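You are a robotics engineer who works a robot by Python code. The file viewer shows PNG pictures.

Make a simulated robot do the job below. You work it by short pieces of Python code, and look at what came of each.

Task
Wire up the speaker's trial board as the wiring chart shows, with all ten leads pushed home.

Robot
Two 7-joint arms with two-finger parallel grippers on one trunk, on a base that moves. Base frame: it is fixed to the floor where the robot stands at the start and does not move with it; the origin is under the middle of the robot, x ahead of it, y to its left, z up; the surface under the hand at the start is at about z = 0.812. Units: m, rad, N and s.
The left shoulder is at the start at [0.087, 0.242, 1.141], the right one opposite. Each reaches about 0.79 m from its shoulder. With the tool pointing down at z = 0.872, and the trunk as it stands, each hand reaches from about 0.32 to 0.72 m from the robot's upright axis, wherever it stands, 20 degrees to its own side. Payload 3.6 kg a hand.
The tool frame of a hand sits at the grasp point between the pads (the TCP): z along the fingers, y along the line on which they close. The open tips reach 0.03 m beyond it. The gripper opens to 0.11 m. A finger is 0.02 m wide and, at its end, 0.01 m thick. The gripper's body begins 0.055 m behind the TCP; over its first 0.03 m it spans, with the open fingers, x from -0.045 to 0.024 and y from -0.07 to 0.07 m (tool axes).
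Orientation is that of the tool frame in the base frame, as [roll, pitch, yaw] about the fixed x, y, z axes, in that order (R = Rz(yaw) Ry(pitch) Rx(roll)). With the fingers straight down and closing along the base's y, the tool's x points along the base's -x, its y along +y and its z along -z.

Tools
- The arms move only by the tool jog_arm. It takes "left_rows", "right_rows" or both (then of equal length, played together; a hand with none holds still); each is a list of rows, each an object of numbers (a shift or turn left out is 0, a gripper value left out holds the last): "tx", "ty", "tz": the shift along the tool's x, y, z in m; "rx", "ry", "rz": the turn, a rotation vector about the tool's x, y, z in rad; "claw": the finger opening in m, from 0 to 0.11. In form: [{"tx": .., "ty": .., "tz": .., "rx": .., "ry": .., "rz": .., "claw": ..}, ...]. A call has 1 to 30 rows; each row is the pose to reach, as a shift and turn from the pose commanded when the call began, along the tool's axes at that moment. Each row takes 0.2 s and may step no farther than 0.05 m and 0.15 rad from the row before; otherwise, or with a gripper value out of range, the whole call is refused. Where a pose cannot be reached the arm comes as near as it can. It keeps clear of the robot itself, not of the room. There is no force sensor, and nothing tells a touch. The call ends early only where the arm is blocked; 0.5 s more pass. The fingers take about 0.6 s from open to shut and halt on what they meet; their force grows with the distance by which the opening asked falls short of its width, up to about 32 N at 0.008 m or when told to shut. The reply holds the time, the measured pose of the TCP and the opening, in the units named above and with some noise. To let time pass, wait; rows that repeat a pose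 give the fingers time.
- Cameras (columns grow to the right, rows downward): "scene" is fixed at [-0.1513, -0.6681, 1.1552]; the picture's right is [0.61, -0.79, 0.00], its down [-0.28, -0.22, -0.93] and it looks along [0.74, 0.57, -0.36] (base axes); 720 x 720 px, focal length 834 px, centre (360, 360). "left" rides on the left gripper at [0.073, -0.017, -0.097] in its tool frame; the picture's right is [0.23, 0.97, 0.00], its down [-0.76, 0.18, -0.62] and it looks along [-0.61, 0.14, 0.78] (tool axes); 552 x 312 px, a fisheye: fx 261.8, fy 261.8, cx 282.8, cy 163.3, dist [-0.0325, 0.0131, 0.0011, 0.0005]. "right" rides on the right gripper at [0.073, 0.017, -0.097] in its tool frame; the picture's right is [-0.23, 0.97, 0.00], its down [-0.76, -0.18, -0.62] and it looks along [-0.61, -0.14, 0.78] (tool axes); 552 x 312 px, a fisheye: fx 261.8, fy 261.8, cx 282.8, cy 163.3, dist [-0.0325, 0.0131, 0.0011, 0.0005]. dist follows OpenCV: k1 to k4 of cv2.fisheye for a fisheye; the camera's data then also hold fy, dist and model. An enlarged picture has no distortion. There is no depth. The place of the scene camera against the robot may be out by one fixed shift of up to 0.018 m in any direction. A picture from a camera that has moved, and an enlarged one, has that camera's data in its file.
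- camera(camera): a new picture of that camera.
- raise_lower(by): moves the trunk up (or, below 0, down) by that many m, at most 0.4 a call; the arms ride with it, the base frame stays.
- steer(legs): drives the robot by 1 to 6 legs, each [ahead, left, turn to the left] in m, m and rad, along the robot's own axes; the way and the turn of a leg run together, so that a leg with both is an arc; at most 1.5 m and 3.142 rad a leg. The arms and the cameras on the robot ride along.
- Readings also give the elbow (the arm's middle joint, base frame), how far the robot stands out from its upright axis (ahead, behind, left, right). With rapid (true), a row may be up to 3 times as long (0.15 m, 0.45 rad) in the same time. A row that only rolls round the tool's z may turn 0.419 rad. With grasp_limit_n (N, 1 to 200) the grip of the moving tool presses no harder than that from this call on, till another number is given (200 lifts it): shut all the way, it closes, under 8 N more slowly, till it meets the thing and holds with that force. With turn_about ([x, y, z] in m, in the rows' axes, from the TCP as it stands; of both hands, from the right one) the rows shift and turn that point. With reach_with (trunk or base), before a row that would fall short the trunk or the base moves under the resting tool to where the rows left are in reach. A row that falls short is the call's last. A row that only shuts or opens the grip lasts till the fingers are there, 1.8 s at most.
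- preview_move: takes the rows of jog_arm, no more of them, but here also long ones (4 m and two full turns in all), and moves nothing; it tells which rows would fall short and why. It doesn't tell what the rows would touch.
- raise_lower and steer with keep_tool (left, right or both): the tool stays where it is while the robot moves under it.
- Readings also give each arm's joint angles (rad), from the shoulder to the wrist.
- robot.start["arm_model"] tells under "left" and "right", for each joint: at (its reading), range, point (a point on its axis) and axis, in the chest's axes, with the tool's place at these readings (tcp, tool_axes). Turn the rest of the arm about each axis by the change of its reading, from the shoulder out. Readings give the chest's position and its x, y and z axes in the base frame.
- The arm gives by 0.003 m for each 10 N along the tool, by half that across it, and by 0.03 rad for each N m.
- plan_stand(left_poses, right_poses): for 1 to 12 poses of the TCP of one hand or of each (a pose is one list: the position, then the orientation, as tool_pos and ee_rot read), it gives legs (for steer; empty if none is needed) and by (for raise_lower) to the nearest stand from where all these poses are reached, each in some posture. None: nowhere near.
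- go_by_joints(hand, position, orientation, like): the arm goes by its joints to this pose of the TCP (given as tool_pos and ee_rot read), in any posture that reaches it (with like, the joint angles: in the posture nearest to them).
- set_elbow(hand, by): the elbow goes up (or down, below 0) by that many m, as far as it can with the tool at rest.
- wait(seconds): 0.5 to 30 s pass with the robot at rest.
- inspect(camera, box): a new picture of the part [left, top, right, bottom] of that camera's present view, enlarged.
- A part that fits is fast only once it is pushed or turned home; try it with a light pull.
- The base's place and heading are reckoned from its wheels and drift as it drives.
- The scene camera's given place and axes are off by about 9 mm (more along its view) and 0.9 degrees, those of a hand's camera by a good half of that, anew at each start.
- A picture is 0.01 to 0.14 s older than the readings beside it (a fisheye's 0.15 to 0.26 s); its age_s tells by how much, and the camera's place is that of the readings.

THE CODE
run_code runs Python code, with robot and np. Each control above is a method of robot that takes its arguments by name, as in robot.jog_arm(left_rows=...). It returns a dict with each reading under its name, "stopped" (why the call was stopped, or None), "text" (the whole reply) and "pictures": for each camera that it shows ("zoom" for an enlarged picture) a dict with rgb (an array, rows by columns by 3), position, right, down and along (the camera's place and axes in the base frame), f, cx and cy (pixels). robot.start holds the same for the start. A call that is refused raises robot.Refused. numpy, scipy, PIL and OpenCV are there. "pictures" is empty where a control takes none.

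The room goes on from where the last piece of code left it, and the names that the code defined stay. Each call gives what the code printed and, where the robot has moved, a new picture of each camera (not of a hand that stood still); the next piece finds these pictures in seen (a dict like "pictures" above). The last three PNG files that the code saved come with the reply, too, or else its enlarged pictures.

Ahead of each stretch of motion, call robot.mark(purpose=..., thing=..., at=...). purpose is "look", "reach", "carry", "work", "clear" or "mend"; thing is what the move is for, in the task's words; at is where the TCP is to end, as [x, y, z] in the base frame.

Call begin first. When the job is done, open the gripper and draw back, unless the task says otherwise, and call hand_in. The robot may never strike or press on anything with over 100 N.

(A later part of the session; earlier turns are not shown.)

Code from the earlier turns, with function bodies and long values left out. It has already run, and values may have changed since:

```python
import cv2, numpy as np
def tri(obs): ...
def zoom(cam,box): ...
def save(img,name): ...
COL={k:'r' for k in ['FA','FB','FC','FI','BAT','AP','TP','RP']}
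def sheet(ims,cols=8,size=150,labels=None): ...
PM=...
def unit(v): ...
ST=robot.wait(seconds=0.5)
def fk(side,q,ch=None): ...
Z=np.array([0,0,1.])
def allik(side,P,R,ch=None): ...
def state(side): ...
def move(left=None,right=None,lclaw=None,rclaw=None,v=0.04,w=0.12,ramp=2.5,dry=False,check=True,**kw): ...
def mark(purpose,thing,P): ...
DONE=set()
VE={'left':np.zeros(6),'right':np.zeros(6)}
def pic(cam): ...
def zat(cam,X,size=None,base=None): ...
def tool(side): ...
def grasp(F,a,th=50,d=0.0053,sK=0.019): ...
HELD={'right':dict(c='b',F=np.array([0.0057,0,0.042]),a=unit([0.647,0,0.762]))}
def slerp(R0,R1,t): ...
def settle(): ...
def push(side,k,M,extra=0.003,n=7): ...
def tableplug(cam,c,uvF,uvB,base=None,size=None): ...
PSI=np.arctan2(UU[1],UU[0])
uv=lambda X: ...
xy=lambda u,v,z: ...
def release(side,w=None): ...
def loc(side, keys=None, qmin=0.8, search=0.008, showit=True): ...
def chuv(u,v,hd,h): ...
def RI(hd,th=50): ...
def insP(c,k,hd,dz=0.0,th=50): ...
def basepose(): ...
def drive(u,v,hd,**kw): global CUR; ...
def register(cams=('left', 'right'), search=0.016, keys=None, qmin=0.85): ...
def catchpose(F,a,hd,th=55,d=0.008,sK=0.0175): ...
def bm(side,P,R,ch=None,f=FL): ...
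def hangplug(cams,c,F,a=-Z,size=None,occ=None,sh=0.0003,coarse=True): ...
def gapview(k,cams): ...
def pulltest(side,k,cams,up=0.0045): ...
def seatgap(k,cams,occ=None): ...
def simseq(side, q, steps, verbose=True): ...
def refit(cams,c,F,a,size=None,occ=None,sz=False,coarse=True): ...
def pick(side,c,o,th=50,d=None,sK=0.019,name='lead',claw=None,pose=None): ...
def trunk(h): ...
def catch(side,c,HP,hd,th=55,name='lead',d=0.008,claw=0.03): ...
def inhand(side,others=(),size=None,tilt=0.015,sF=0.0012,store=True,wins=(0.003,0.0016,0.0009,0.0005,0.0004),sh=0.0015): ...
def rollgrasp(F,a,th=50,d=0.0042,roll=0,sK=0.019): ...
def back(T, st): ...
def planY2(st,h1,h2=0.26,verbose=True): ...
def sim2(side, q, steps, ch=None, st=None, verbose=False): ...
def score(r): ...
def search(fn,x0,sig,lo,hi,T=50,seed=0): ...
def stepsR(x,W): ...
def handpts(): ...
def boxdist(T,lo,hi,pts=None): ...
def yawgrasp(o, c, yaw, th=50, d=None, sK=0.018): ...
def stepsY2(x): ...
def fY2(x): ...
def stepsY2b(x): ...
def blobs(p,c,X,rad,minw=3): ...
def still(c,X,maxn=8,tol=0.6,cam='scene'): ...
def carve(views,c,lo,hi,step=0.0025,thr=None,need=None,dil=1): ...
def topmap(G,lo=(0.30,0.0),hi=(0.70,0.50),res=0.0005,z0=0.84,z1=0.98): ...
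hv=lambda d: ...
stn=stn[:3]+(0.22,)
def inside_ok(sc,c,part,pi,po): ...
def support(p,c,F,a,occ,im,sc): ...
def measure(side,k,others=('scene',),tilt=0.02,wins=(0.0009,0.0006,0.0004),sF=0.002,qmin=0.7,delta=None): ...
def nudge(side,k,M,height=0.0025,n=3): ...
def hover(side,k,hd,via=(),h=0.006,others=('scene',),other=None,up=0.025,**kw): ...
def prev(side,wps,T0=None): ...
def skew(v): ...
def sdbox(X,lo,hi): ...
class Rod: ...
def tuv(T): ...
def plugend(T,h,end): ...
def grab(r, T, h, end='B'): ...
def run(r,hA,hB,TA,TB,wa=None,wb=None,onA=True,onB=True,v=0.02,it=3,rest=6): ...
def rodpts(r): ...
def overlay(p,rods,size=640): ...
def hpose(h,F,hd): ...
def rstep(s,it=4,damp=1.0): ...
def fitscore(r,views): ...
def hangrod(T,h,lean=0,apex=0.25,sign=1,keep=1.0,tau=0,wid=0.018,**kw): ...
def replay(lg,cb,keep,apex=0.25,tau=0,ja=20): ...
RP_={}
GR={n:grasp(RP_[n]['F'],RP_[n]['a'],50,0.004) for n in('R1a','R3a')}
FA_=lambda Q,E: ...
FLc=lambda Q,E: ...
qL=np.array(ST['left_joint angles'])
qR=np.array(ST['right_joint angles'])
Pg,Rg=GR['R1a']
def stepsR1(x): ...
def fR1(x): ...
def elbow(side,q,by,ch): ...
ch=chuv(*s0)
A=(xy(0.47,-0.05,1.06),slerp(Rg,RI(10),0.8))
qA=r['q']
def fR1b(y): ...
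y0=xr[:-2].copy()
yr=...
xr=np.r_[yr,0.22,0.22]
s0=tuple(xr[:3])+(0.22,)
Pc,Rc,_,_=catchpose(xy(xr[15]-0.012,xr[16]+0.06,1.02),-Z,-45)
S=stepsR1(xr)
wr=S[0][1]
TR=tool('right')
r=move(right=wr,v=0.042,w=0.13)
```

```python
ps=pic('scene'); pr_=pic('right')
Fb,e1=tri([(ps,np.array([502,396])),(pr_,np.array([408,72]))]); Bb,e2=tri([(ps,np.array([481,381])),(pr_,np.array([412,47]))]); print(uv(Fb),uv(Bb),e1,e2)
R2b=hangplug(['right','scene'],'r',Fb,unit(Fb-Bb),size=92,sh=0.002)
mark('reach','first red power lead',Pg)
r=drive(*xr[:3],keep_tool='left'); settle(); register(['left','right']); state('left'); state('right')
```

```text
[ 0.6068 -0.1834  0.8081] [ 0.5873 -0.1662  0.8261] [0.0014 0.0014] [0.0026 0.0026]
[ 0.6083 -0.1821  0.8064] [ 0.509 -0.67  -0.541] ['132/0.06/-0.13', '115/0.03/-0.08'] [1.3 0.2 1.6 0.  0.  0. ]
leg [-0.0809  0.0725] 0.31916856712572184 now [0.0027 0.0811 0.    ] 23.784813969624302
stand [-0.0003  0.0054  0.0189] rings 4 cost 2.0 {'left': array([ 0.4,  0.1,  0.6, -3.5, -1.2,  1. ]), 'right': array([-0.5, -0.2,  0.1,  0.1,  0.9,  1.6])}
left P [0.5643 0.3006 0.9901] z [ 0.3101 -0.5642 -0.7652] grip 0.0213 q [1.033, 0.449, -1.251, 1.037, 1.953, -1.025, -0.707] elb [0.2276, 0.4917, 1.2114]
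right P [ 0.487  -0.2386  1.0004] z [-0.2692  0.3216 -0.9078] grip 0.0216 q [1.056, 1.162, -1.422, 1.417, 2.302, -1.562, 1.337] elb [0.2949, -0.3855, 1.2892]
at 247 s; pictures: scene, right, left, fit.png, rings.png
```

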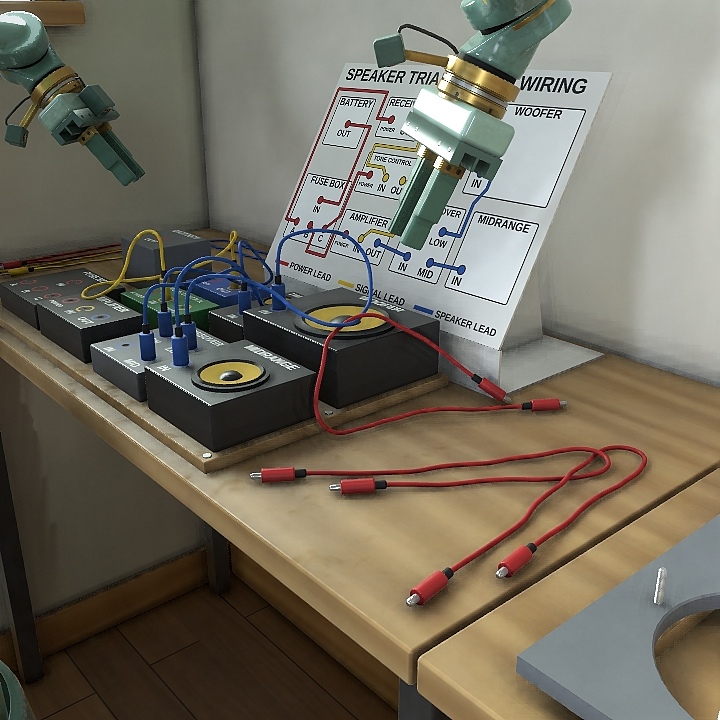

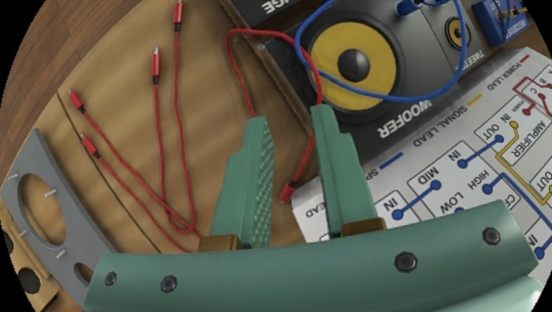

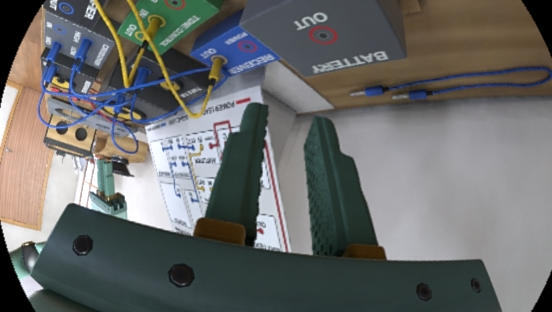

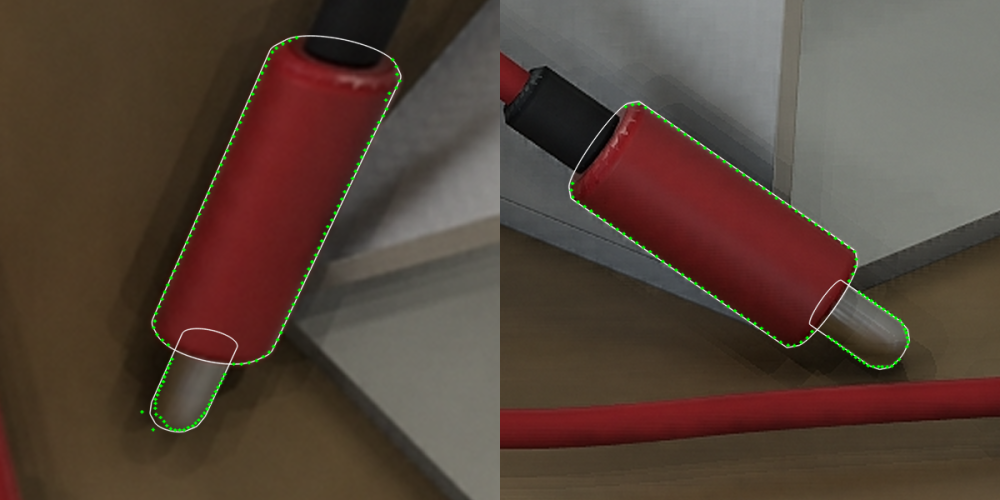

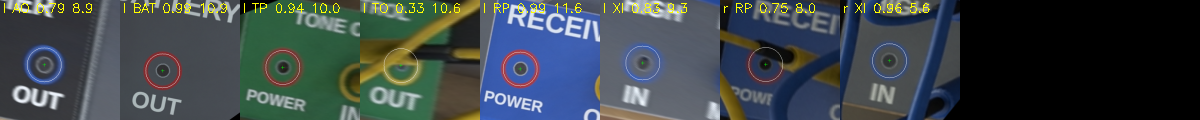

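```python
P_,psi_=basepose(); stn=(uv(P_)[0],uv(P_)[1],np.rad2deg(psi_-PSI),0.22); print(stn)
VE['right']*=0
r=move(right=[(Pg+[0,0,0.08],slerp(Rg,RI(0),0.05)),(Pg+[0,0,0.035],Rg)],rclaw=0.026,v=0.04,w=0.13)
settle()
o=refit(['right'],'r',RP_['R1a']['F'],RP_['R1a']['a'],size=120)
print('shift',(o['F']-RP_['R1a']['F'])*1000)
```

```text
(np.float64(0.004999265634385453), np.float64(0.0796943240969572), np.float64(23.154721482910407), 0.22)
right P [ 0.3168 -0.2455  0.8641] z [-0.5416  0.5423 -0.6423] grip 0.0266 q [0.611, 1.084, -1.499, 1.213, 2.646, -1.45, 1.059] elb [0.2577, -0.3805, 1.2172]
   err mm [ 1.0026 -1.078   0.6208] rot mrad [ 2.5128 -1.6231  0.8784]
r [ 0.3299 -0.1551  0.8057] [-0.831  0.557 -0.005] ['95/0.03/-0.05'] 
shift [ 0.5049  0.3556 -0.0046]
at 250 s; pictures: scene, right, fit.png
```

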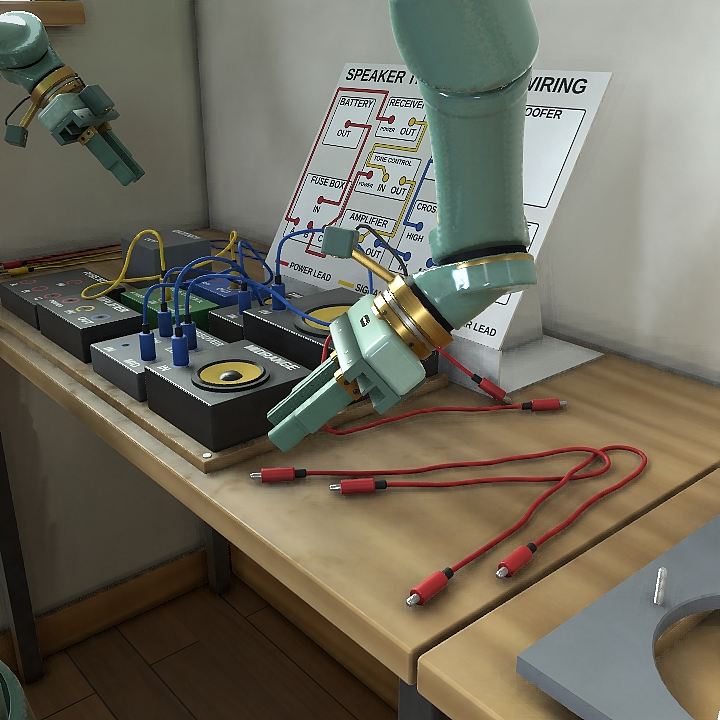

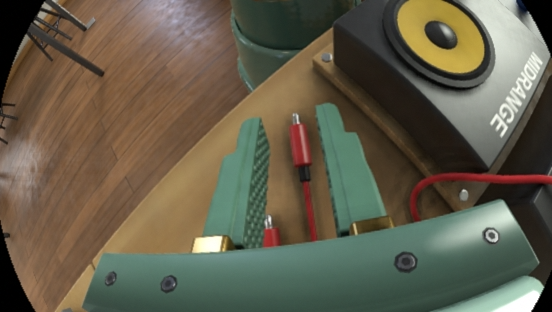

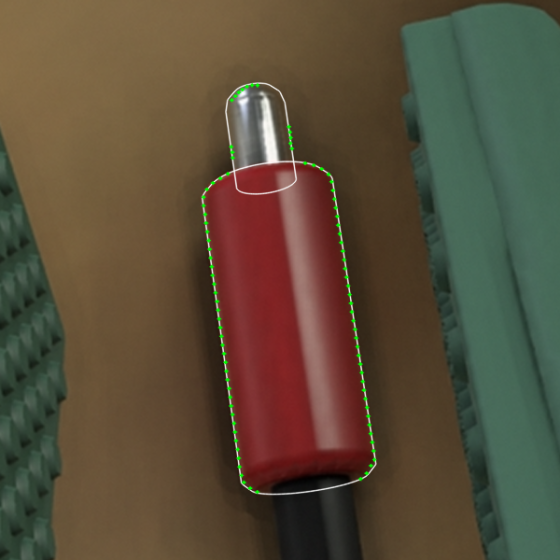

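```python
oh=pick('right','r',o,name='first red power lead')
Pg,Rg=tool('right')
lift=[(Pg+[0,0,0.07],slerp(Rg,RI(0),0.1)),(xy(0.57,-0.30,1.10),slerp(Rg,RI(70),0.33))]
top=[(xy(0.58,-0.26,1.39),RI(70)),(xy(0.49,0.195,1.44),RI(110))]
r=sim2('right',ST['right_joint angles'],[('go',lift),('go',top),('go',[(xy(0.50,0.30,1.15),RI(65)),insP('r','BAT',45,0.05),insP('r','BAT',45)])],verbose=True)
if r['err']<0.002 and r['q2']<1.6 and ST['right_grip_width']>0.009:
    mark('carry','first red power lead',top[-1][0]); r=move(right=lift,v=0.035,w=0.12)
```

```text
right grip 0.0106
in tool [0.0049 0.     0.0418] [0.6415 0.0017 0.7671] was [0.0053 0.     0.0417] [0.6428 0.     0.766 ] ['35/0.04/-0.01'] []
  go     err 0.0001 mg 0.19 cl 9.000 q2 1.37 [ 1.12  1.23 -1.19  0.88  2.67 -2.27  0.83] tcp [ 0.57 -0.3   1.1 ] elb [ 0.36 -0.34  1.31]
  go     err 0.0000 mg 0.14 cl 9.000 q2 1.53 [ 1.68  0.47 -0.9   1.38  2.56 -2.05  0.23] tcp [0.49  0.195 1.44 ] elb [ 0.45 -0.13  1.4 ]
  go     err 0.0001 mg 0.21 cl 9.000 q2 0.49 [ 0.92 -0.19 -1.29  0.6   0.57 -0.74  0.92] tcp [0.518 0.374 0.918] elb [0.32 0.05 1.18]
right P [ 0.4971 -0.4095  1.098 ] z [-0.3059  0.4006 -0.8637] grip 0.0106 q [1.096, 1.227, -1.145, 0.881, 2.663, -2.278, 0.84] elb [0.2843, -0.3982, 1.3092]
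   err mm [ 0.2957  0.5252 -2.0476] rot mrad [ 1.5607  1.0098 -0.6284]
at 256 s; pictures: scene, right, fit.png
```

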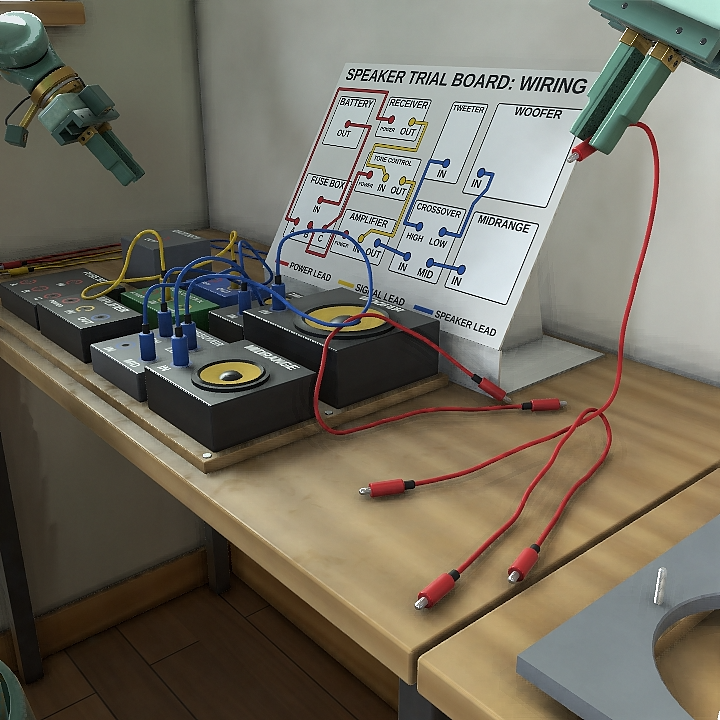

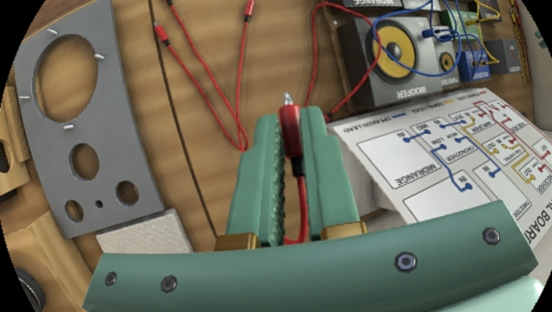

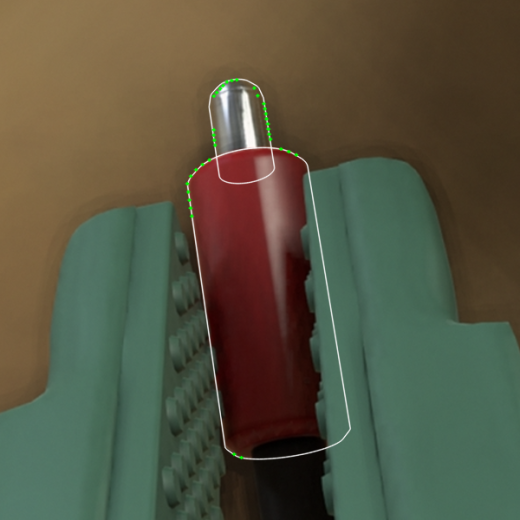

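```python
z=zoom('scene',[480,340,680,540]); zr=zat('right',xy(0.52,-0.32,0.83),110); save(np.hstack([z['rgb'],cv2.resize(zr['rgb'],(720,720))]),'z1.png')
```

```text
at 256 s; pictures: z1.png
```

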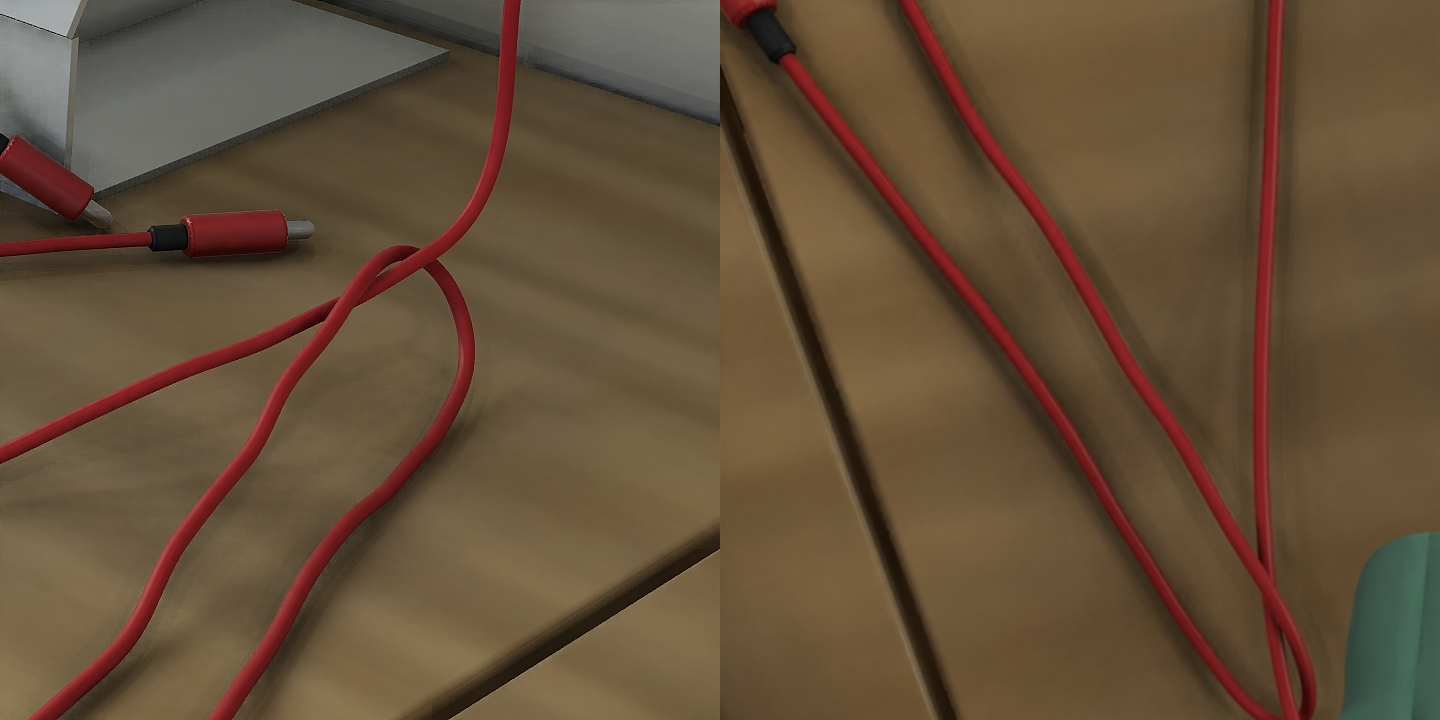

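```python
up1=[(xy(0.56,-0.29,1.39),RI(60))]; top=[(xy(0.49,0.195,1.44),RI(110))]
r=sim2('right',ST['right_joint angles'],[('go',up1),('go',top),('go',[(xy(0.50,0.30,1.15),RI(65)),insP('r','BAT',45,0.05),insP('r','BAT',45)])],verbose=True)
if r['err']<0.002 and r['q2']<1.75: r=move(right=up1,v=0.03,w=0.12,ramp=(2.5,3)); settle()
```

```text
go     err 0.0002 mg 0.18 cl 9.000 q2 1.68 [ 1.37  1.67 -0.78  1.47  2.68 -1.97 -0.04] tcp [ 0.56 -0.29  1.39] elb [ 0.25 -0.42  1.38]
  go     err 0.0000 mg 0.17 cl 9.000 q2 1.67 [ 1.67  0.46 -0.88  1.38  2.56 -2.06  0.24] tcp [0.49  0.195 1.44 ] elb [ 0.45 -0.12  1.4 ]
  go     err 0.0001 mg 0.21 cl 9.000 q2 0.48 [ 0.91 -0.19 -1.27  0.59  0.56 -0.74  0.91] tcp [0.518 0.374 0.918] elb [0.32 0.05 1.18]
right P [ 0.4889 -0.397   1.3902] z [ 0.4229  0.476  -0.7711] grip 0.0106 q [1.393, 1.66, -0.785, 1.466, 2.686, -2.0, -0.019] elb [0.1746, -0.4489, 1.3804]
   err mm [-0.1502  1.2028  0.2124] rot mrad [-5.8917  5.1787  2.7992]
at 262 s; pictures: scene, right
```

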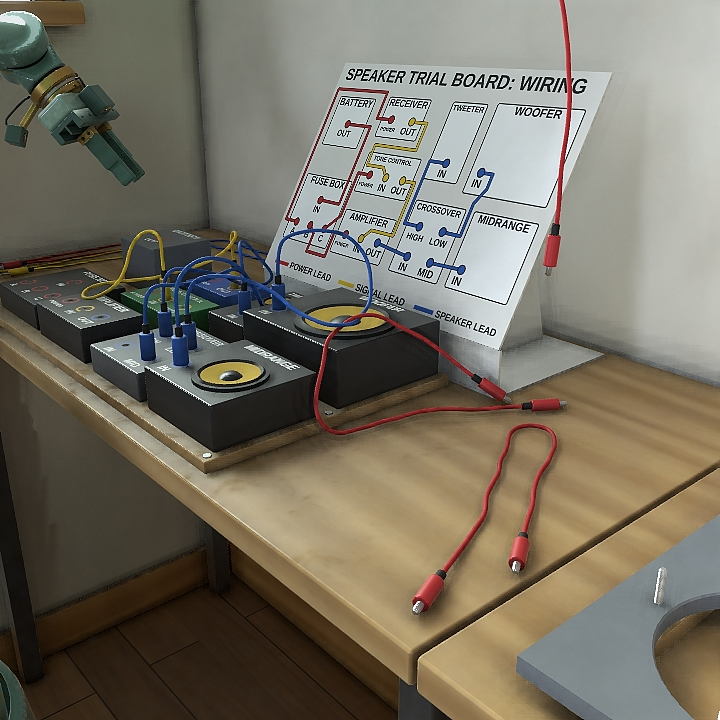

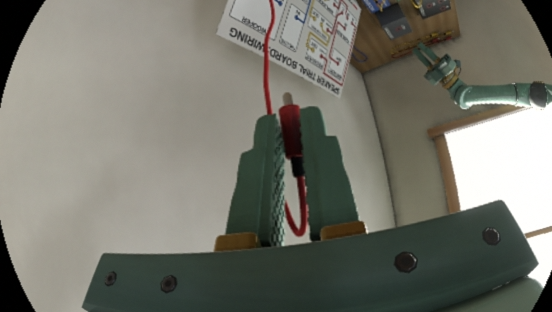

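```python
top=[(xy(0.54,-0.16,1.445),RI(72)),(xy(0.49,0.19,1.44),RI(110))]
WL=(xy(0.40,0.36,1.06),RI(-45,55)); VE['left']*=0
r1=sim2('right',ST['right_joint angles'],[('go',top)],verbose=True); r2=sim2('left',ST['left_joint angles'],[('go',[WL])],verbose=True)
mark('carry','first red power lead',top[-1][0])
if r1['err']<0.002 and r2['cl']>0.03:
    r=move(right=top,left=[WL],lclaw=0.03,v=0.03,w=0.1,ramp=(4,7))
    Xg=xy(0.49,0.25,1.03); cur=still('r',Xg)
```

```text
go     err 0.0000 mg 0.11 cl 9.000 q2 1.66 [ 1.64  0.45 -0.82  1.38  2.56 -2.13  0.29] tcp [0.49 0.19 1.44] elb [ 0.45 -0.12  1.39]
  go     err 0.0000 mg 0.73 cl 0.049 q2 0.75 [ 1.15  0.75 -1.43  1.78  1.6  -1.02  0.06] tcp [0.4  0.36 1.06] elb [0.07 0.58 1.25]
left P [0.4652 0.2712 1.0609] z [ 0.315  -0.485  -0.8158] grip 0.0303 q [1.114, 0.747, -1.391, 1.778, 1.595, -1.03, 0.047] elb [0.1792, 0.5608, 1.2501]
   err mm [0.1464 0.422  0.9   ] rot mrad [-5.0002 -2.9723 -3.5152]
right P [0.5177 0.0859 1.442 ] z [-0.0881  0.6364 -0.7663] grip 0.0106 q [1.655, 0.473, -0.857, 1.4, 2.555, -2.084, 0.264] elb [0.413, -0.2015, 1.3961]
   err mm [-0.7868 -0.0887  1.9518] rot mrad [ 0.1072 -4.0341 -1.2236]
t 275.0 [[160.2, 148.3], [170.4, 149.7], [172.6, 150.1], [172.6, 150.0], [172.6, 150.0]]
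at 275 s; pictures: scene, right, left
```

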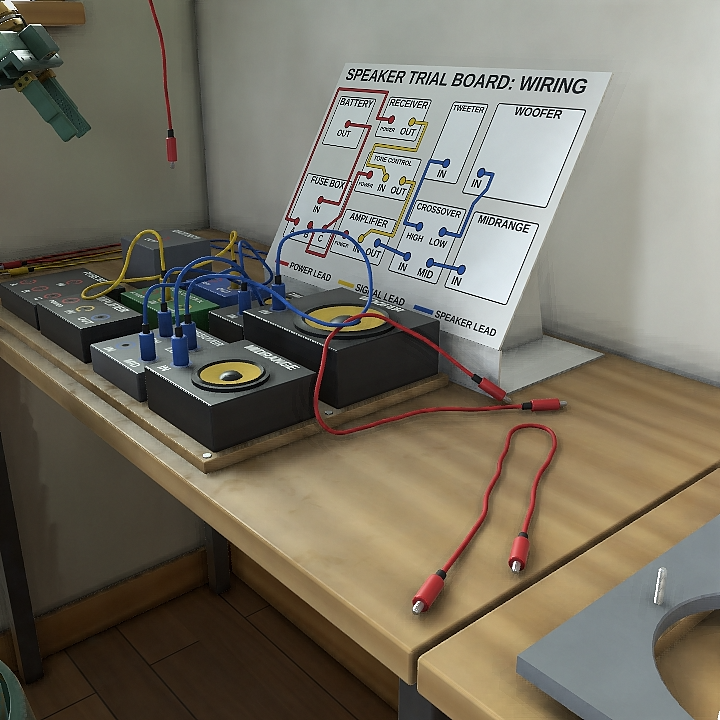

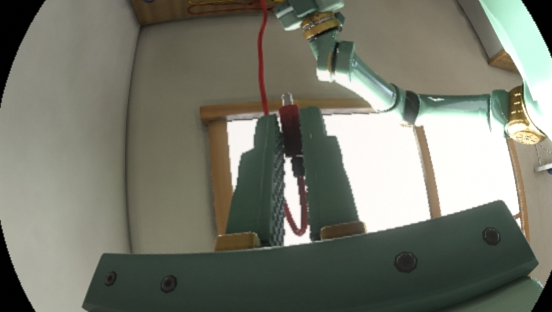

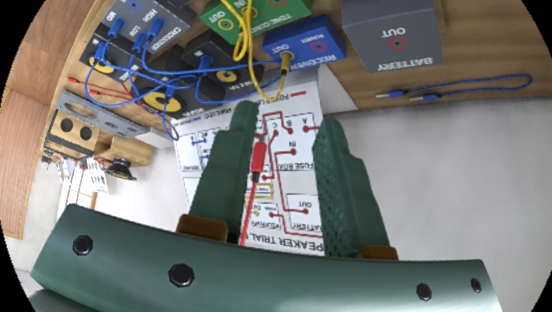

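```python
loc('left',showit=False); ps=pic('scene'); pl_=pic('left')
F0,res=tri([(ps,np.array([173,161])),(pl_,np.array([261,143]))]); print(uv(F0),res)
HP=hangplug(['scene','left'],'r',F0,size=92,occ=[(tool('left'),0.03)])
TRr=tool('right'); d_=uv(HP['F']-(TRr[0]+TRr[1]@HELD['right']['F'])); print('arch direction',np.rad2deg(np.arctan2(d_[1],d_[0])),d_)
qL=np.array(ST['left_joint angles']); qR=np.array(ST['right_joint angles'])
Pc,Rc,Ft,at=catchpose(HP['F'],HP['a'],-50,55,0.007)
for W in[(xy(0.44,0.56,1.02),RI(20,55)),(xy(0.48,0.58,1.0),RI(30,55)),(xy(0.36,0.54,1.0),RI(25,55)),(xy(0.50,0.57,1.02),RI(5,55))]:
    r=sim2('left',qL,[('go',[(Pc-0.04*hv(-50),Rc),(Pc,Rc)]),('go',[W]),('go',[insP('r','FI',25,0.06,55),insP('r','FI',25,0,55)])],verbose=True)
```

```text
loc ['BAT', 'TO', 'RP', 'XI'] [ 0.3  0.1  0.1 -2.  -2.7  1.4] res [0.04 0.04 0.06 0.02]
[0.4921 0.2611 1.0071] [0.0006 0.0006]
[0.4919 0.2614 1.0075] [-0.022 -0.01  -1.   ] ['119/0.04/-0.13', '73/0.03/-0.08'] [ 0. -0. -0.  0.  0.  0.]
arch direction 78.19683719385954 [ 0.0104  0.0499 -0.3993]
  go     err 0.0000 mg 0.74 cl 0.049 q2 0.75 [ 1.16  0.36 -1.41  1.38  1.66 -1.07 -0.06] tcp [0.481 0.276 1.044] elb [0.16 0.5  1.24]
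  go     err 0.0001 mg 0.76 cl 0.044 q2 0.77 [ 1.05  0.77 -1.33  1.49  1.03 -1.08  1.14] tcp [0.44 0.56 1.02] elb [0.06 0.58 1.24]
  go     err 0.0000 mg 0.76 cl 0.044 q2 0.77 [ 0.73  0.47 -1.47  1.56  0.51 -1.32  1.81] tcp [0.379 0.372 0.883] elb [0.07 0.5  1.14]
  go     err 0.0000 mg 0.74 cl 0.049 q2 0.75 [ 1.16  0.36 -1.41  1.38  1.66 -1.07 -0.06] tcp [0.481 0.276 1.044] elb [0.16 0.5  1.24]
  go     err 0.0002 mg 0.76 cl 0.067 q2 0.62 [ 1.07  0.59 -1.33  1.19  0.99 -1.08  1.21] tcp [0.48 0.58 1.  ] elb [0.11 0.55 1.23]
  go     err 0.0000 mg 0.78 cl 0.068 q2 0.62 [ 0.74  0.47 -1.48  1.56  0.52 -1.32  1.82] tcp [0.379 0.372 0.883] elb [0.07 0.5  1.14]
  go     err 0.0000 mg 0.74 cl 0.049 q2 0.75 [ 1.16  0.36 -1.41  1.38  1.66 -1.07 -0.06] tcp [0.481 0.276 1.044] elb [0.16 0.5  1.24]
  go     err 0.0001 mg 0.70 cl 0.027 q2 0.93 [ 0.88  0.93 -1.3   1.8   0.85 -1.2   1.45] tcp [0.36 0.54 1.  ] elb [0.   0.6  1.23]
  go     err 0.0000 mg 0.68 cl 0.027 q2 0.93 [ 0.7   0.47 -1.44  1.56  0.5  -1.33  1.79] tcp [0.379 0.372 0.883] elb [0.07 0.5  1.14]
  go     err 0.0000 mg 0.74 cl 0.049 q2 0.75 [ 1.16  0.36 -1.41  1.38  1.66 -1.07 -0.06] tcp [0.481 0.276 1.044] elb [0.16 0.5  1.24]
  go     err 0.0002 mg 0.76 cl 0.061 q2 0.61 [ 1.14  0.6  -1.35  1.1   1.34 -0.88  0.47] tcp [0.5  0.57 1.02] elb [0.11 0.56 1.25]
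  go     err 0.0000 mg 0.78 cl 0.060 q2 0.66 [ 0.73  0.47 -1.47  1.56  0.51 -1.32  1.82] tcp [0.379 0.372 0.883] elb [0.07 0.5  1.14]
at 275 s; pictures: fit.png
```

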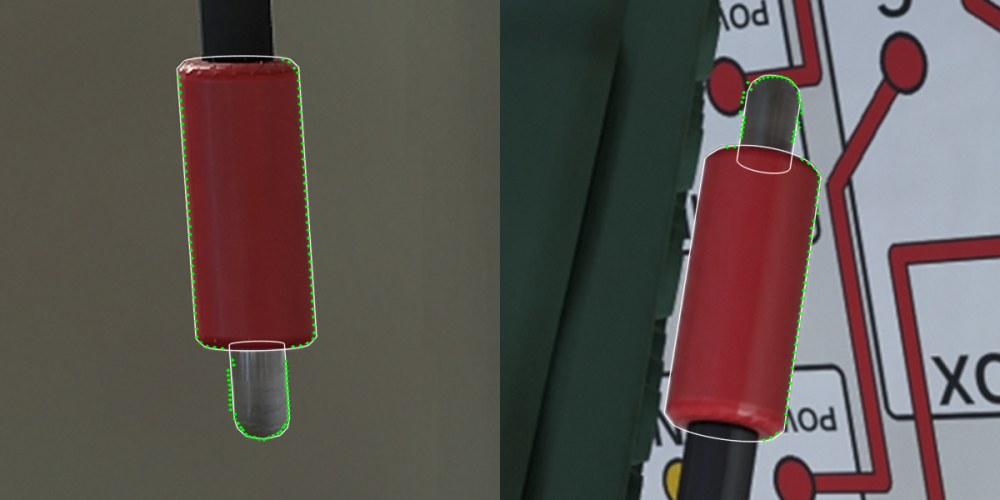

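```python
Pc,Rc,Ft,at=catchpose(HP['F'],HP['a'],-75,55,0.007)
r=sim2('left',qL,[('go',[(Pc-0.04*hv(-75),Rc),(Pc,Rc)]),('go',[(xy(0.48,0.58,1.0),RI(30,55))]),('go',[insP('r','FI',35,0.06,55),insP('r','FI',35,0,55)])],verbose=True)
if r['err']<0.002 and r['cl']>0.03:
    ok=catch('left','r',HP,-75,name='first red power lead',d=0.007,claw=0.03)
    settle(); oh=inhand('left',['scene'],tilt=0.04,sF=0.003,sh=0.0005)
```

```text
go     err 0.0000 mg 0.63 cl 0.049 q2 0.75 [ 1.18  0.23 -1.36  1.05  2.08 -1.34 -0.69] tcp [0.488 0.279 1.044] elb [0.19 0.47 1.24]
  go     err 0.0001 mg 0.63 cl 0.065 q2 0.63 [ 1.12  0.6  -1.41  1.19  1.01 -1.04  1.24] tcp [0.48 0.58 1.  ] elb [0.11 0.55 1.24]
  go     err 0.0000 mg 0.81 cl 0.068 q2 0.61 [ 0.79  0.41 -1.55  1.52  0.59 -1.47  2.07] tcp [0.38  0.369 0.883] elb [0.09 0.49 1.15]
left grip 0.0105
in tool [ 0.0048 -0.0001  0.0394] [0.5645 0.0034 0.8255] was [0.0058 0.     0.04  ] [0.5736 0.     0.8192] ['38/0.03/-0.05', '69/0.07/-0.08'] [ 0.5 -0.3  0.7]
at 279 s; pictures: scene, left, fit.png
```

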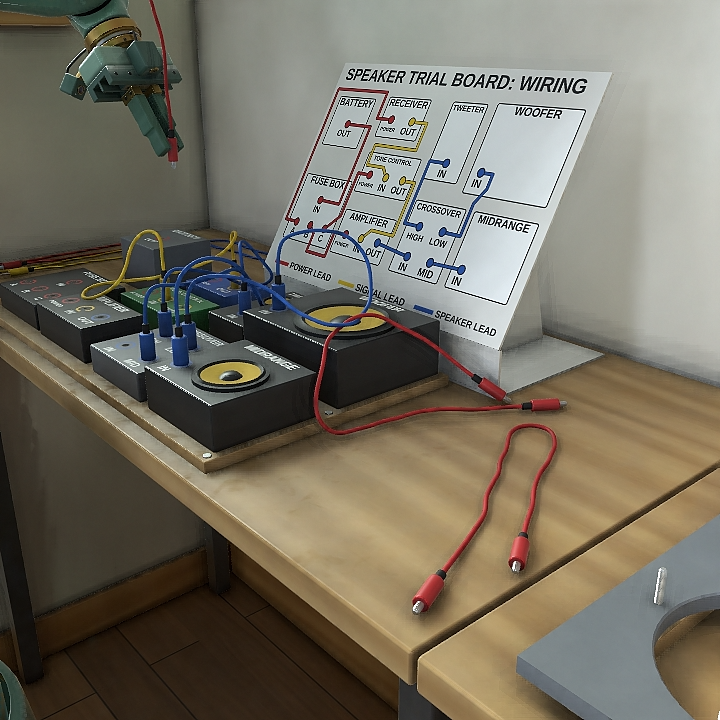

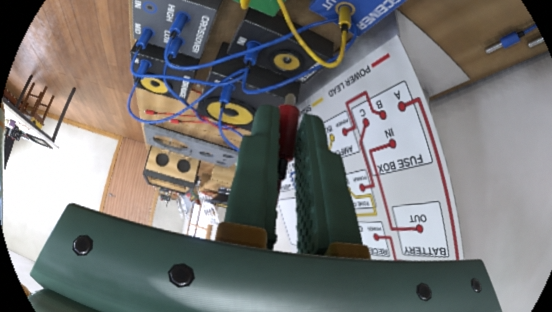

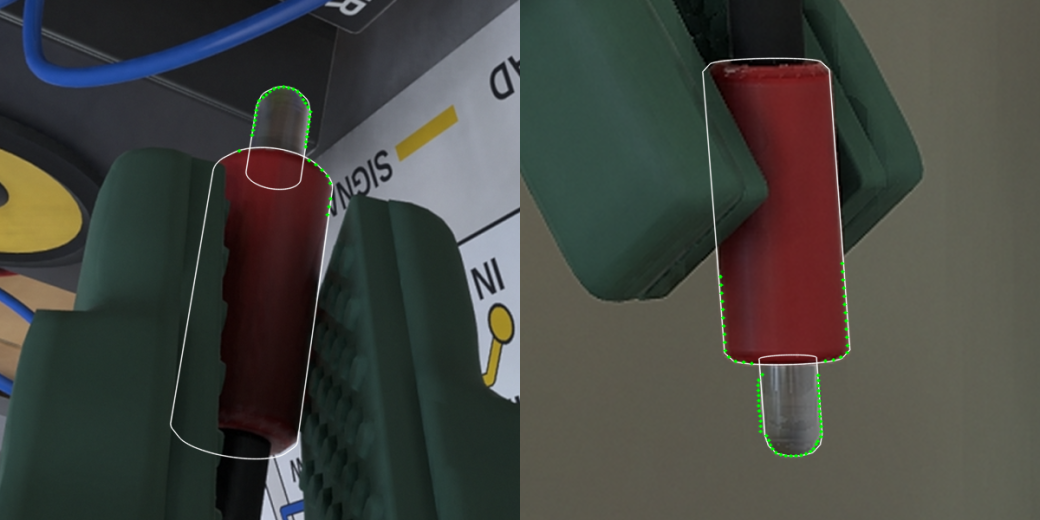

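```python
HELD['right']['name']='red lead, battery OUT end'; HELD['left']['name']='red lead, fuse box IN end'
VE['left']*=0; VE['right']*=0
M=hover('right','BAT',45,via=[(xy(0.50,0.29,1.15),RI(70))],others=('scene','left'),other=[(xy(0.47,0.55,1.03),RI(-15,55))],v=0.04)
```

```text
go     err 0.0001 mg 0.24 cl 9.000 q2 0.49 [ 0.88 -0.16 -1.17  0.7   0.52 -0.84  0.9 ] tcp [0.517 0.373 0.933] elb [0.32 0.04 1.17]
  go     err 0.0002 mg 0.63 cl 0.047 q2 0.71 [ 1.13  0.71 -1.34  1.22  1.64 -0.89 -0.01] tcp [0.47 0.55 1.03] elb [0.08 0.58 1.25]
left P [0.5706 0.4416 1.0306] z [ 0.5089 -0.2613 -0.8202] grip 0.0105 q [1.152, 0.724, -1.374, 1.237, 1.653, -0.883, 0.003] elb [0.1879, 0.5595, 1.2553]
   err mm [-1.7644 -0.9056  0.5707] rot mrad [-1.834   2.9785 -2.8355]
right P [0.582  0.261  0.9326] z [ 0.5334  0.3574 -0.7666] grip 0.0106 q [0.869, -0.159, -1.133, 0.73, 0.513, -0.859, 0.881] elb [0.3175, -0.023, 1.1649]
   err mm [-0.2361  1.4274 -0.0179] rot mrad [5.0492 2.4845 3.7575]
loc ['BAT', 'RP'] [-0.6  0.2  0.4  0.4  0.5 -0.6] res [0.01 0.01]
loc ['BAT', 'RP'] [-0.1  0.1 -0.2 -0.9 -0.1  0.9] res [0.01 0.01]
right ring q 0.98 off [0.02 0.04 0.  ]
scene ring q 0.84 off [0.18 0.11 0.  ]
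left ring q 0.95 off [0.03 0.01 0.  ]
along the ray: -0.2 mm [53, 61, 61, 65, 80, 101, 139, 204, 338, 505, 531, 351, 215, 176, 131, 112, 91, 81, 67, 63, 51]
tip - socket mm [-0.88  1.4   6.28] axis [-0.0089 -0.0051 -0.9999] in tool [ 0.0049 -0.0003  0.0419] [ 0.6497 -0.0054  0.7602] was [0.0049 0.     0.0418] ['40/0.04/-0.11', '56/0.05/-0.11', '74/0.06/-0.09'] [-0.    0.01  0.02 -0.    0.01 -0.01]
at 284 s; pictures: scene, right, left, meas.png
```

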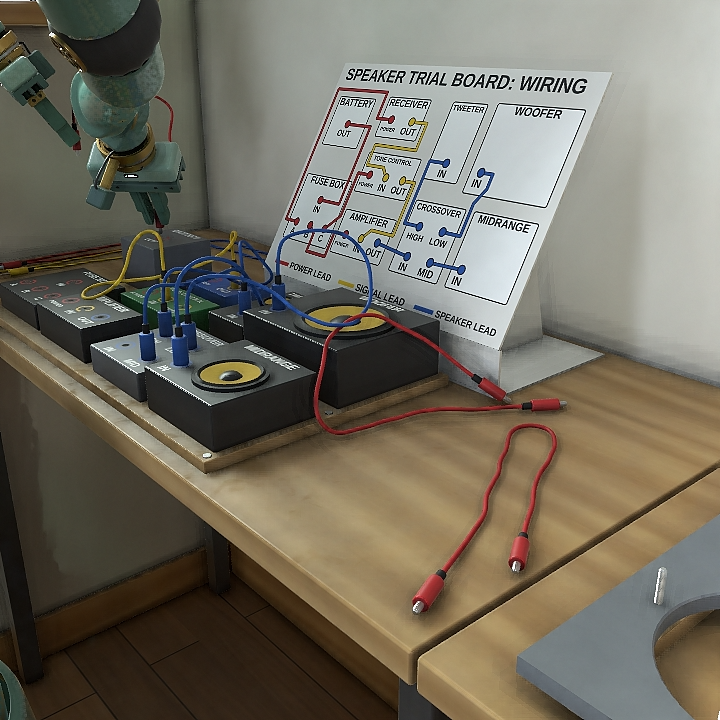

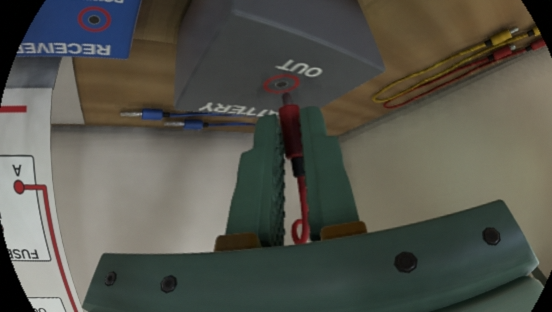

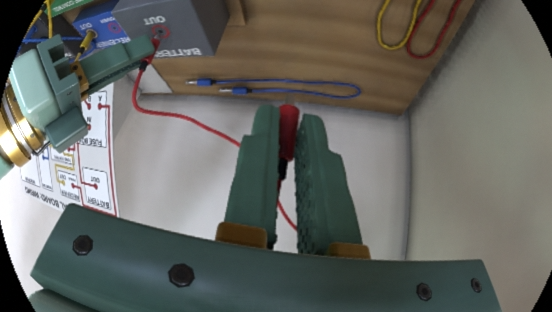

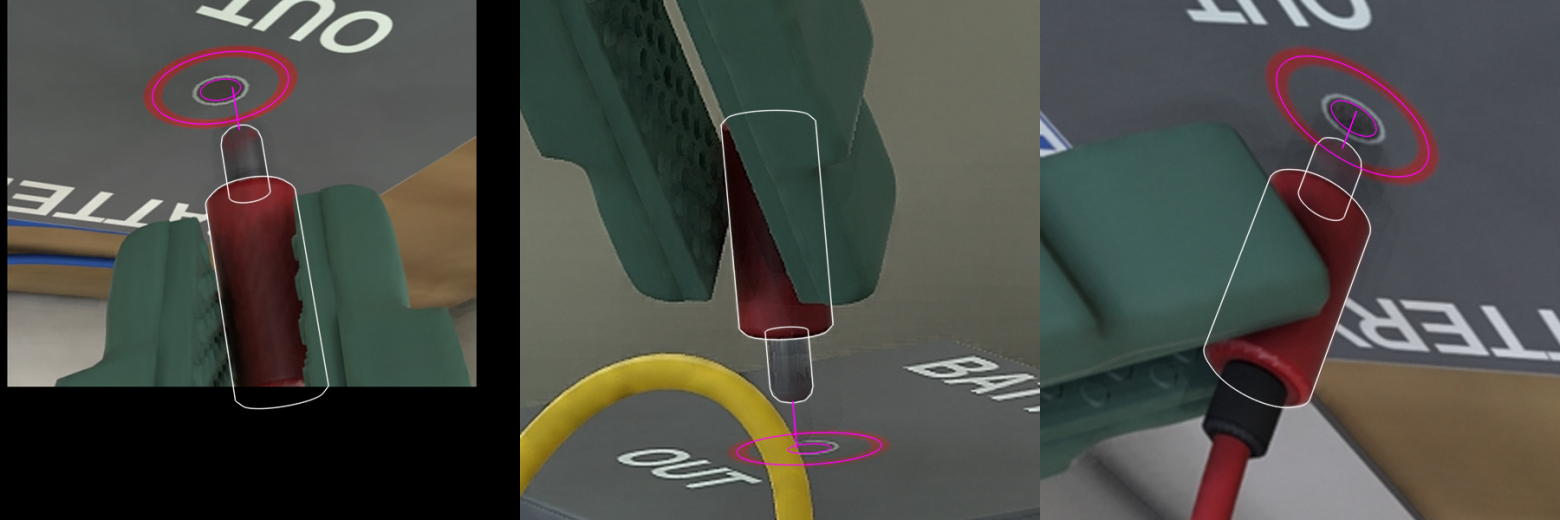

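```python
def seatcheck(side,k,cams):
    settle(); v=gapview(k,[side]+list(cams)); ims=seatgap(k,cams,occ=[(tool(side),2*PM[COL[k]]['r']-0.0005)]); save(sheet(v+ims,len(v)+len(ims),380),'seat.png')
r=push('right','BAT',M,extra=0.0055,n=5)
seatcheck('right','BAT',['scene','left'])
```

```text
asked [  0.4798  -1.6211 -21.3214] reading moved [  0.   -1.4 -17.7] grip 0.0106
BAT scene F - socket [-0.04  0.03  0.12] ['8/0.09/-0.02']
BAT left F - socket [ 0.25  0.17 -0.73] ['42/0.15/0.12']
at 287 s; pictures: scene, right, seat.png
```

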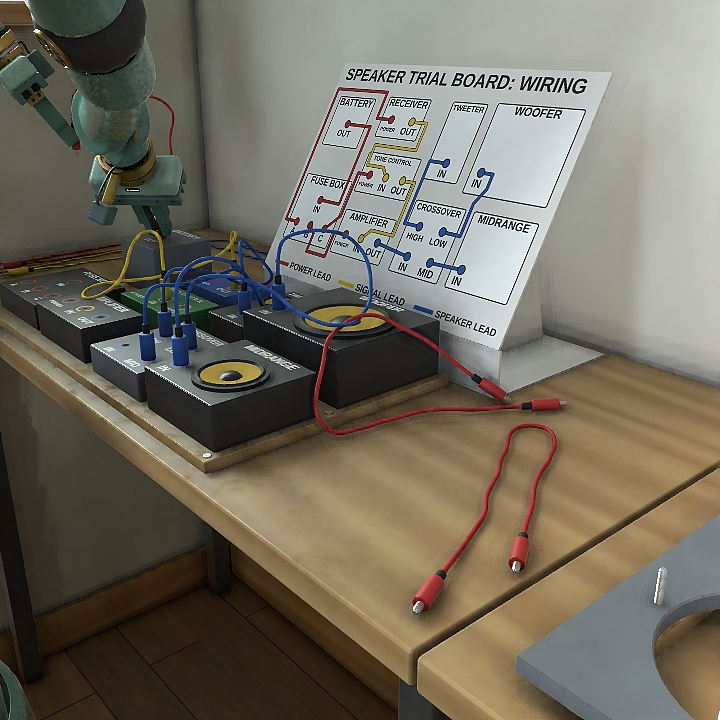

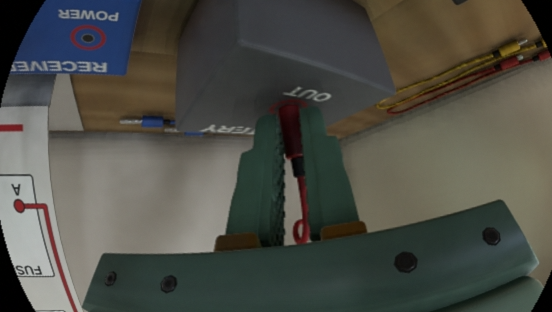

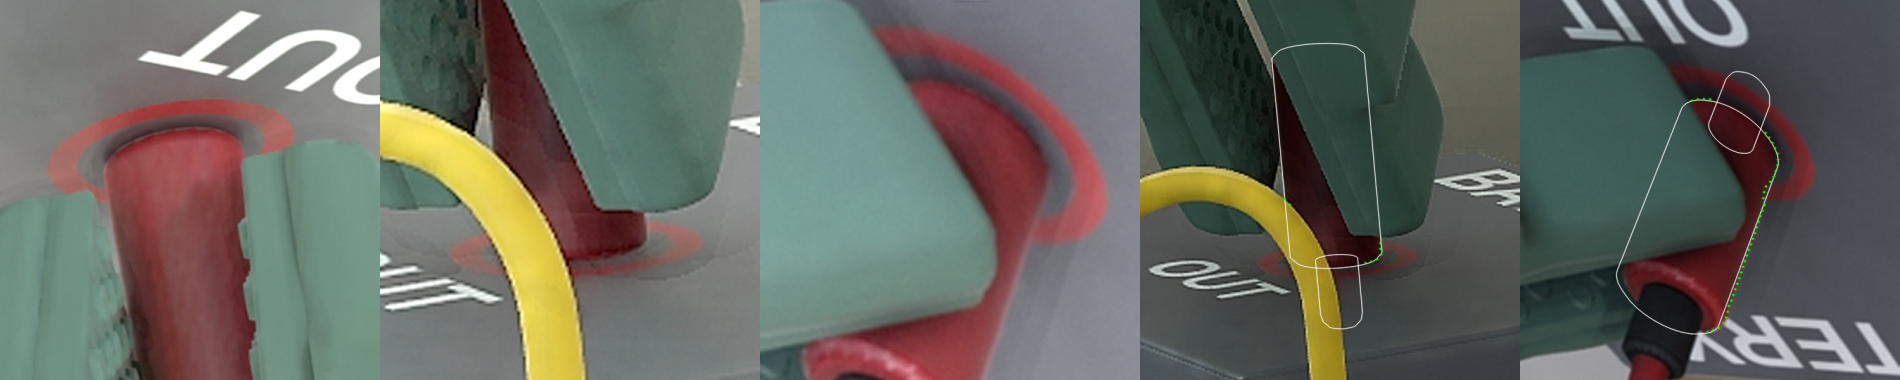

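```python
pulltest('right','BAT',['right','scene'],up=0.0065)
ims=seatgap('BAT',['scene'],occ=[(tool('right'),0.0115)])
ps=pic('scene')
for n,(f,b) in dict(R3a=((421,603),(438,578)),R3b=((517,562),(522,540))).items():
    RP_[n]=tableplug('scene','r',f,b,base=ps); GR[n]=grasp(RP_[n]['F'],RP_[n]['a'],50,0.004); print(n,[bm('right',*GR[n],chuv(*stn[:3],h),f=FA_) for h in(0.22,0.18,0.14)])
```

```text
reading moved [0.3 0.1 0.3]
BAT scene F - socket [ 0.03 -0.02  0.26] ['5/0.06/-0.00']
r [ 0.3124 -0.365   0.8057] [-0.924 -0.383  0.009] ['86/0.01/-0.05'] 
R3a [np.float64(0.89), np.float64(0.86), np.float64(0.79)]
r [ 0.3949 -0.3772  0.8057] [-0.846 -0.534  0.009] ['74/0.02/-0.04'] 
R3b [0, np.float64(0.78), np.float64(0.81)]
at 287 s; pictures: scene, seat.png, fit.png
```

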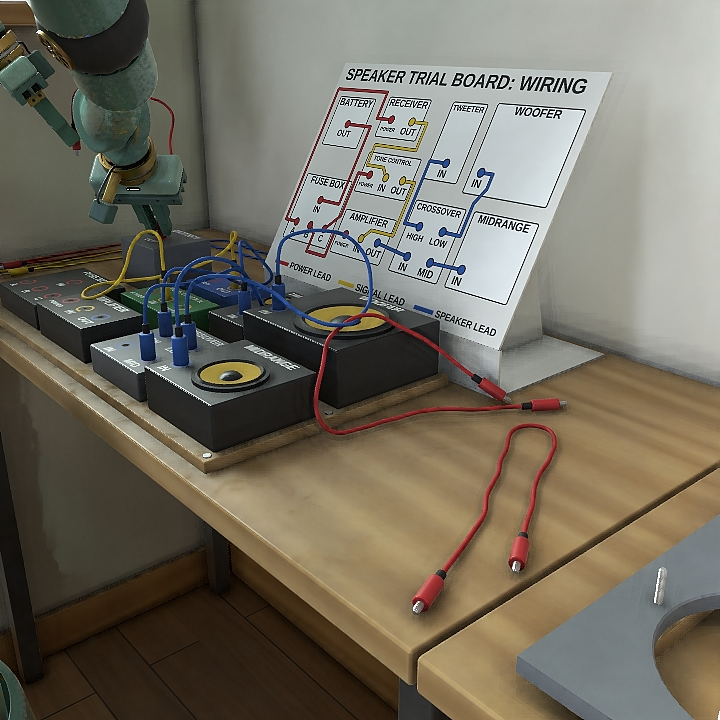

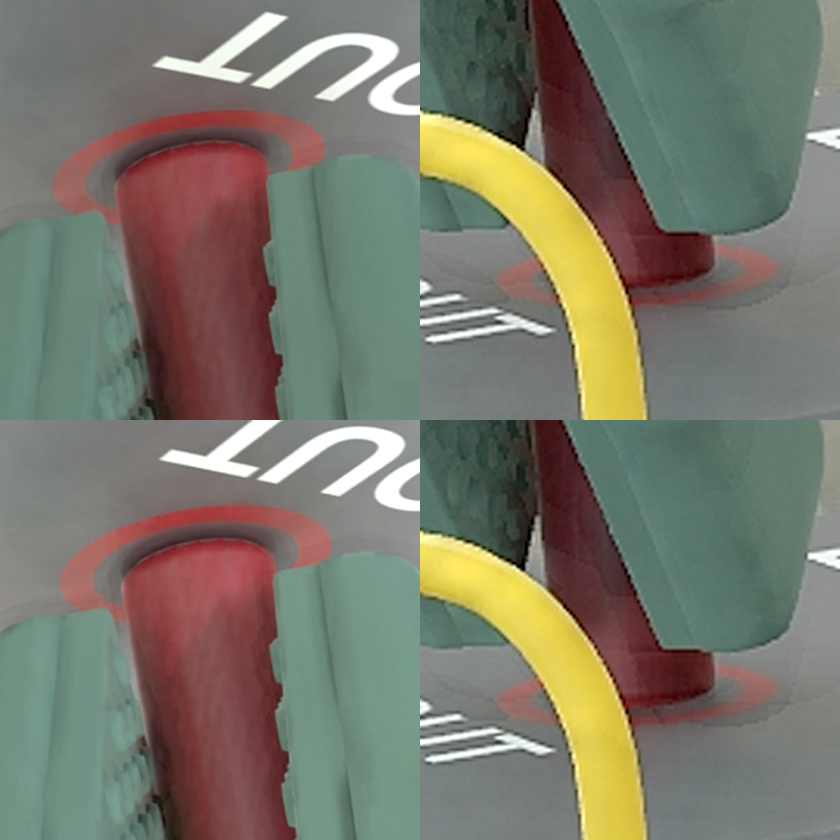

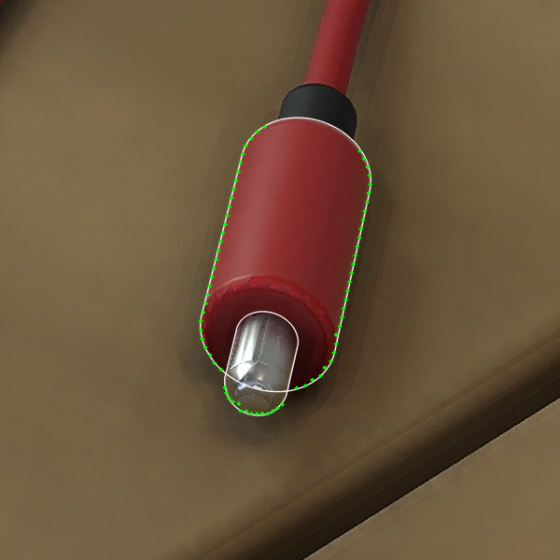

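```python
DONE.add('BAT')
qR=np.array(ST['right_joint angles']); TR=tool('right'); Pg,Rg=GR['R3a']
def stepsR3(x):
    au,av,az,at,lu,lv,lz,lt,lh,mu,mv,mh,tu,tv,th=x
    wr=[(TR[0]-0.04*TR[1][:,2],TR[1]),(xy(0.47,0.24,1.03),RI(45,55)),(xy(au,av,az),slerp(Rg,RI(30),at)),(Pg+[0,0,0.08],slerp(Rg,RI(20),0.05)),(Pg+[0,0,0.035],Rg)]
    lift=[(Pg+[0,0,0.07],slerp(Rg,RI(20),0.1)),(xy(lu,lv,lz),slerp(Rg,RI(lh),lt)),(xy(mu,mv,1.42),RI(mh)),(xy(tu,tv,1.44),RI(th))]
    return [('go',wr),('go',[(Pg,Rg)]),('go',lift),('go',[(xy(0.51,0.24,1.15),RI(60)),insP('r','RP',25,0.05),insP('r','RP',25)])]
def f3(x): r=sim2('right',qR,stepsR3(x)); return score(r)-0.1*max(r['q2']-1.45,0)
x3r=search(f3,[0.50,-0.12,1.04,0.5,0.54,-0.33,1.1,0.4,60,0.56,-0.22,65,0.49,0.19,110],[0.03,0.04,0.02,0.1,0.03,0.02,0.03,0.1,15,0.03,0.03,10,0.02,0.02,6],[0.40,-0.25,1.02,0.2,0.42,-0.38,0.95,0.3,-30,0.42,-0.3,0,0.42,0.15,100],[0.54,0.05,1.1,1,0.56,-0.29,1.25,1,70,0.56,-0.2,90,0.50,0.2,125],T=70)
r=sim2('right',qR,stepsR3(x3r),verbose=True)
```

```text
runs 299 score 0.204 [0.54, -0.097, 1.089, 0.698, 0.546, -0.29, 1.181, 0.347, 53.205, 0.56, -0.2, 43.055, 0.435, 0.189, 110.946]
  go     err 0.0001 mg 0.21 cl 9.000 q2 1.34 [ 0.19  1.03 -0.82  1.14  1.94 -2.1   0.7 ] tcp [ 0.345 -0.351  0.863] elb [ 0.28 -0.35  1.19]
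  go     err 0.0000 mg 0.76 cl 9.000 q2 1.03 [ 0.23  0.91 -0.82  0.94  1.81 -2.04  0.58] tcp [ 0.345 -0.351  0.828] elb [ 0.28 -0.32  1.16]
  go     err 0.0001 mg 0.24 cl 9.000 q2 1.43 [ 1.49  0.33 -0.55  1.61  2.6  -2.4   0.68] tcp [0.435 0.189 1.44 ] elb [ 0.44 -0.09  1.35]
  go     err 0.0000 mg 0.27 cl 9.000 q2 0.33 [ 0.54 -0.09 -0.71  0.94  0.03 -1.    1.09] tcp [0.53  0.27  0.878] elb [ 0.27 -0.02  1.1 ]
at 287 s; pictures: none, as the robot has not moved
```

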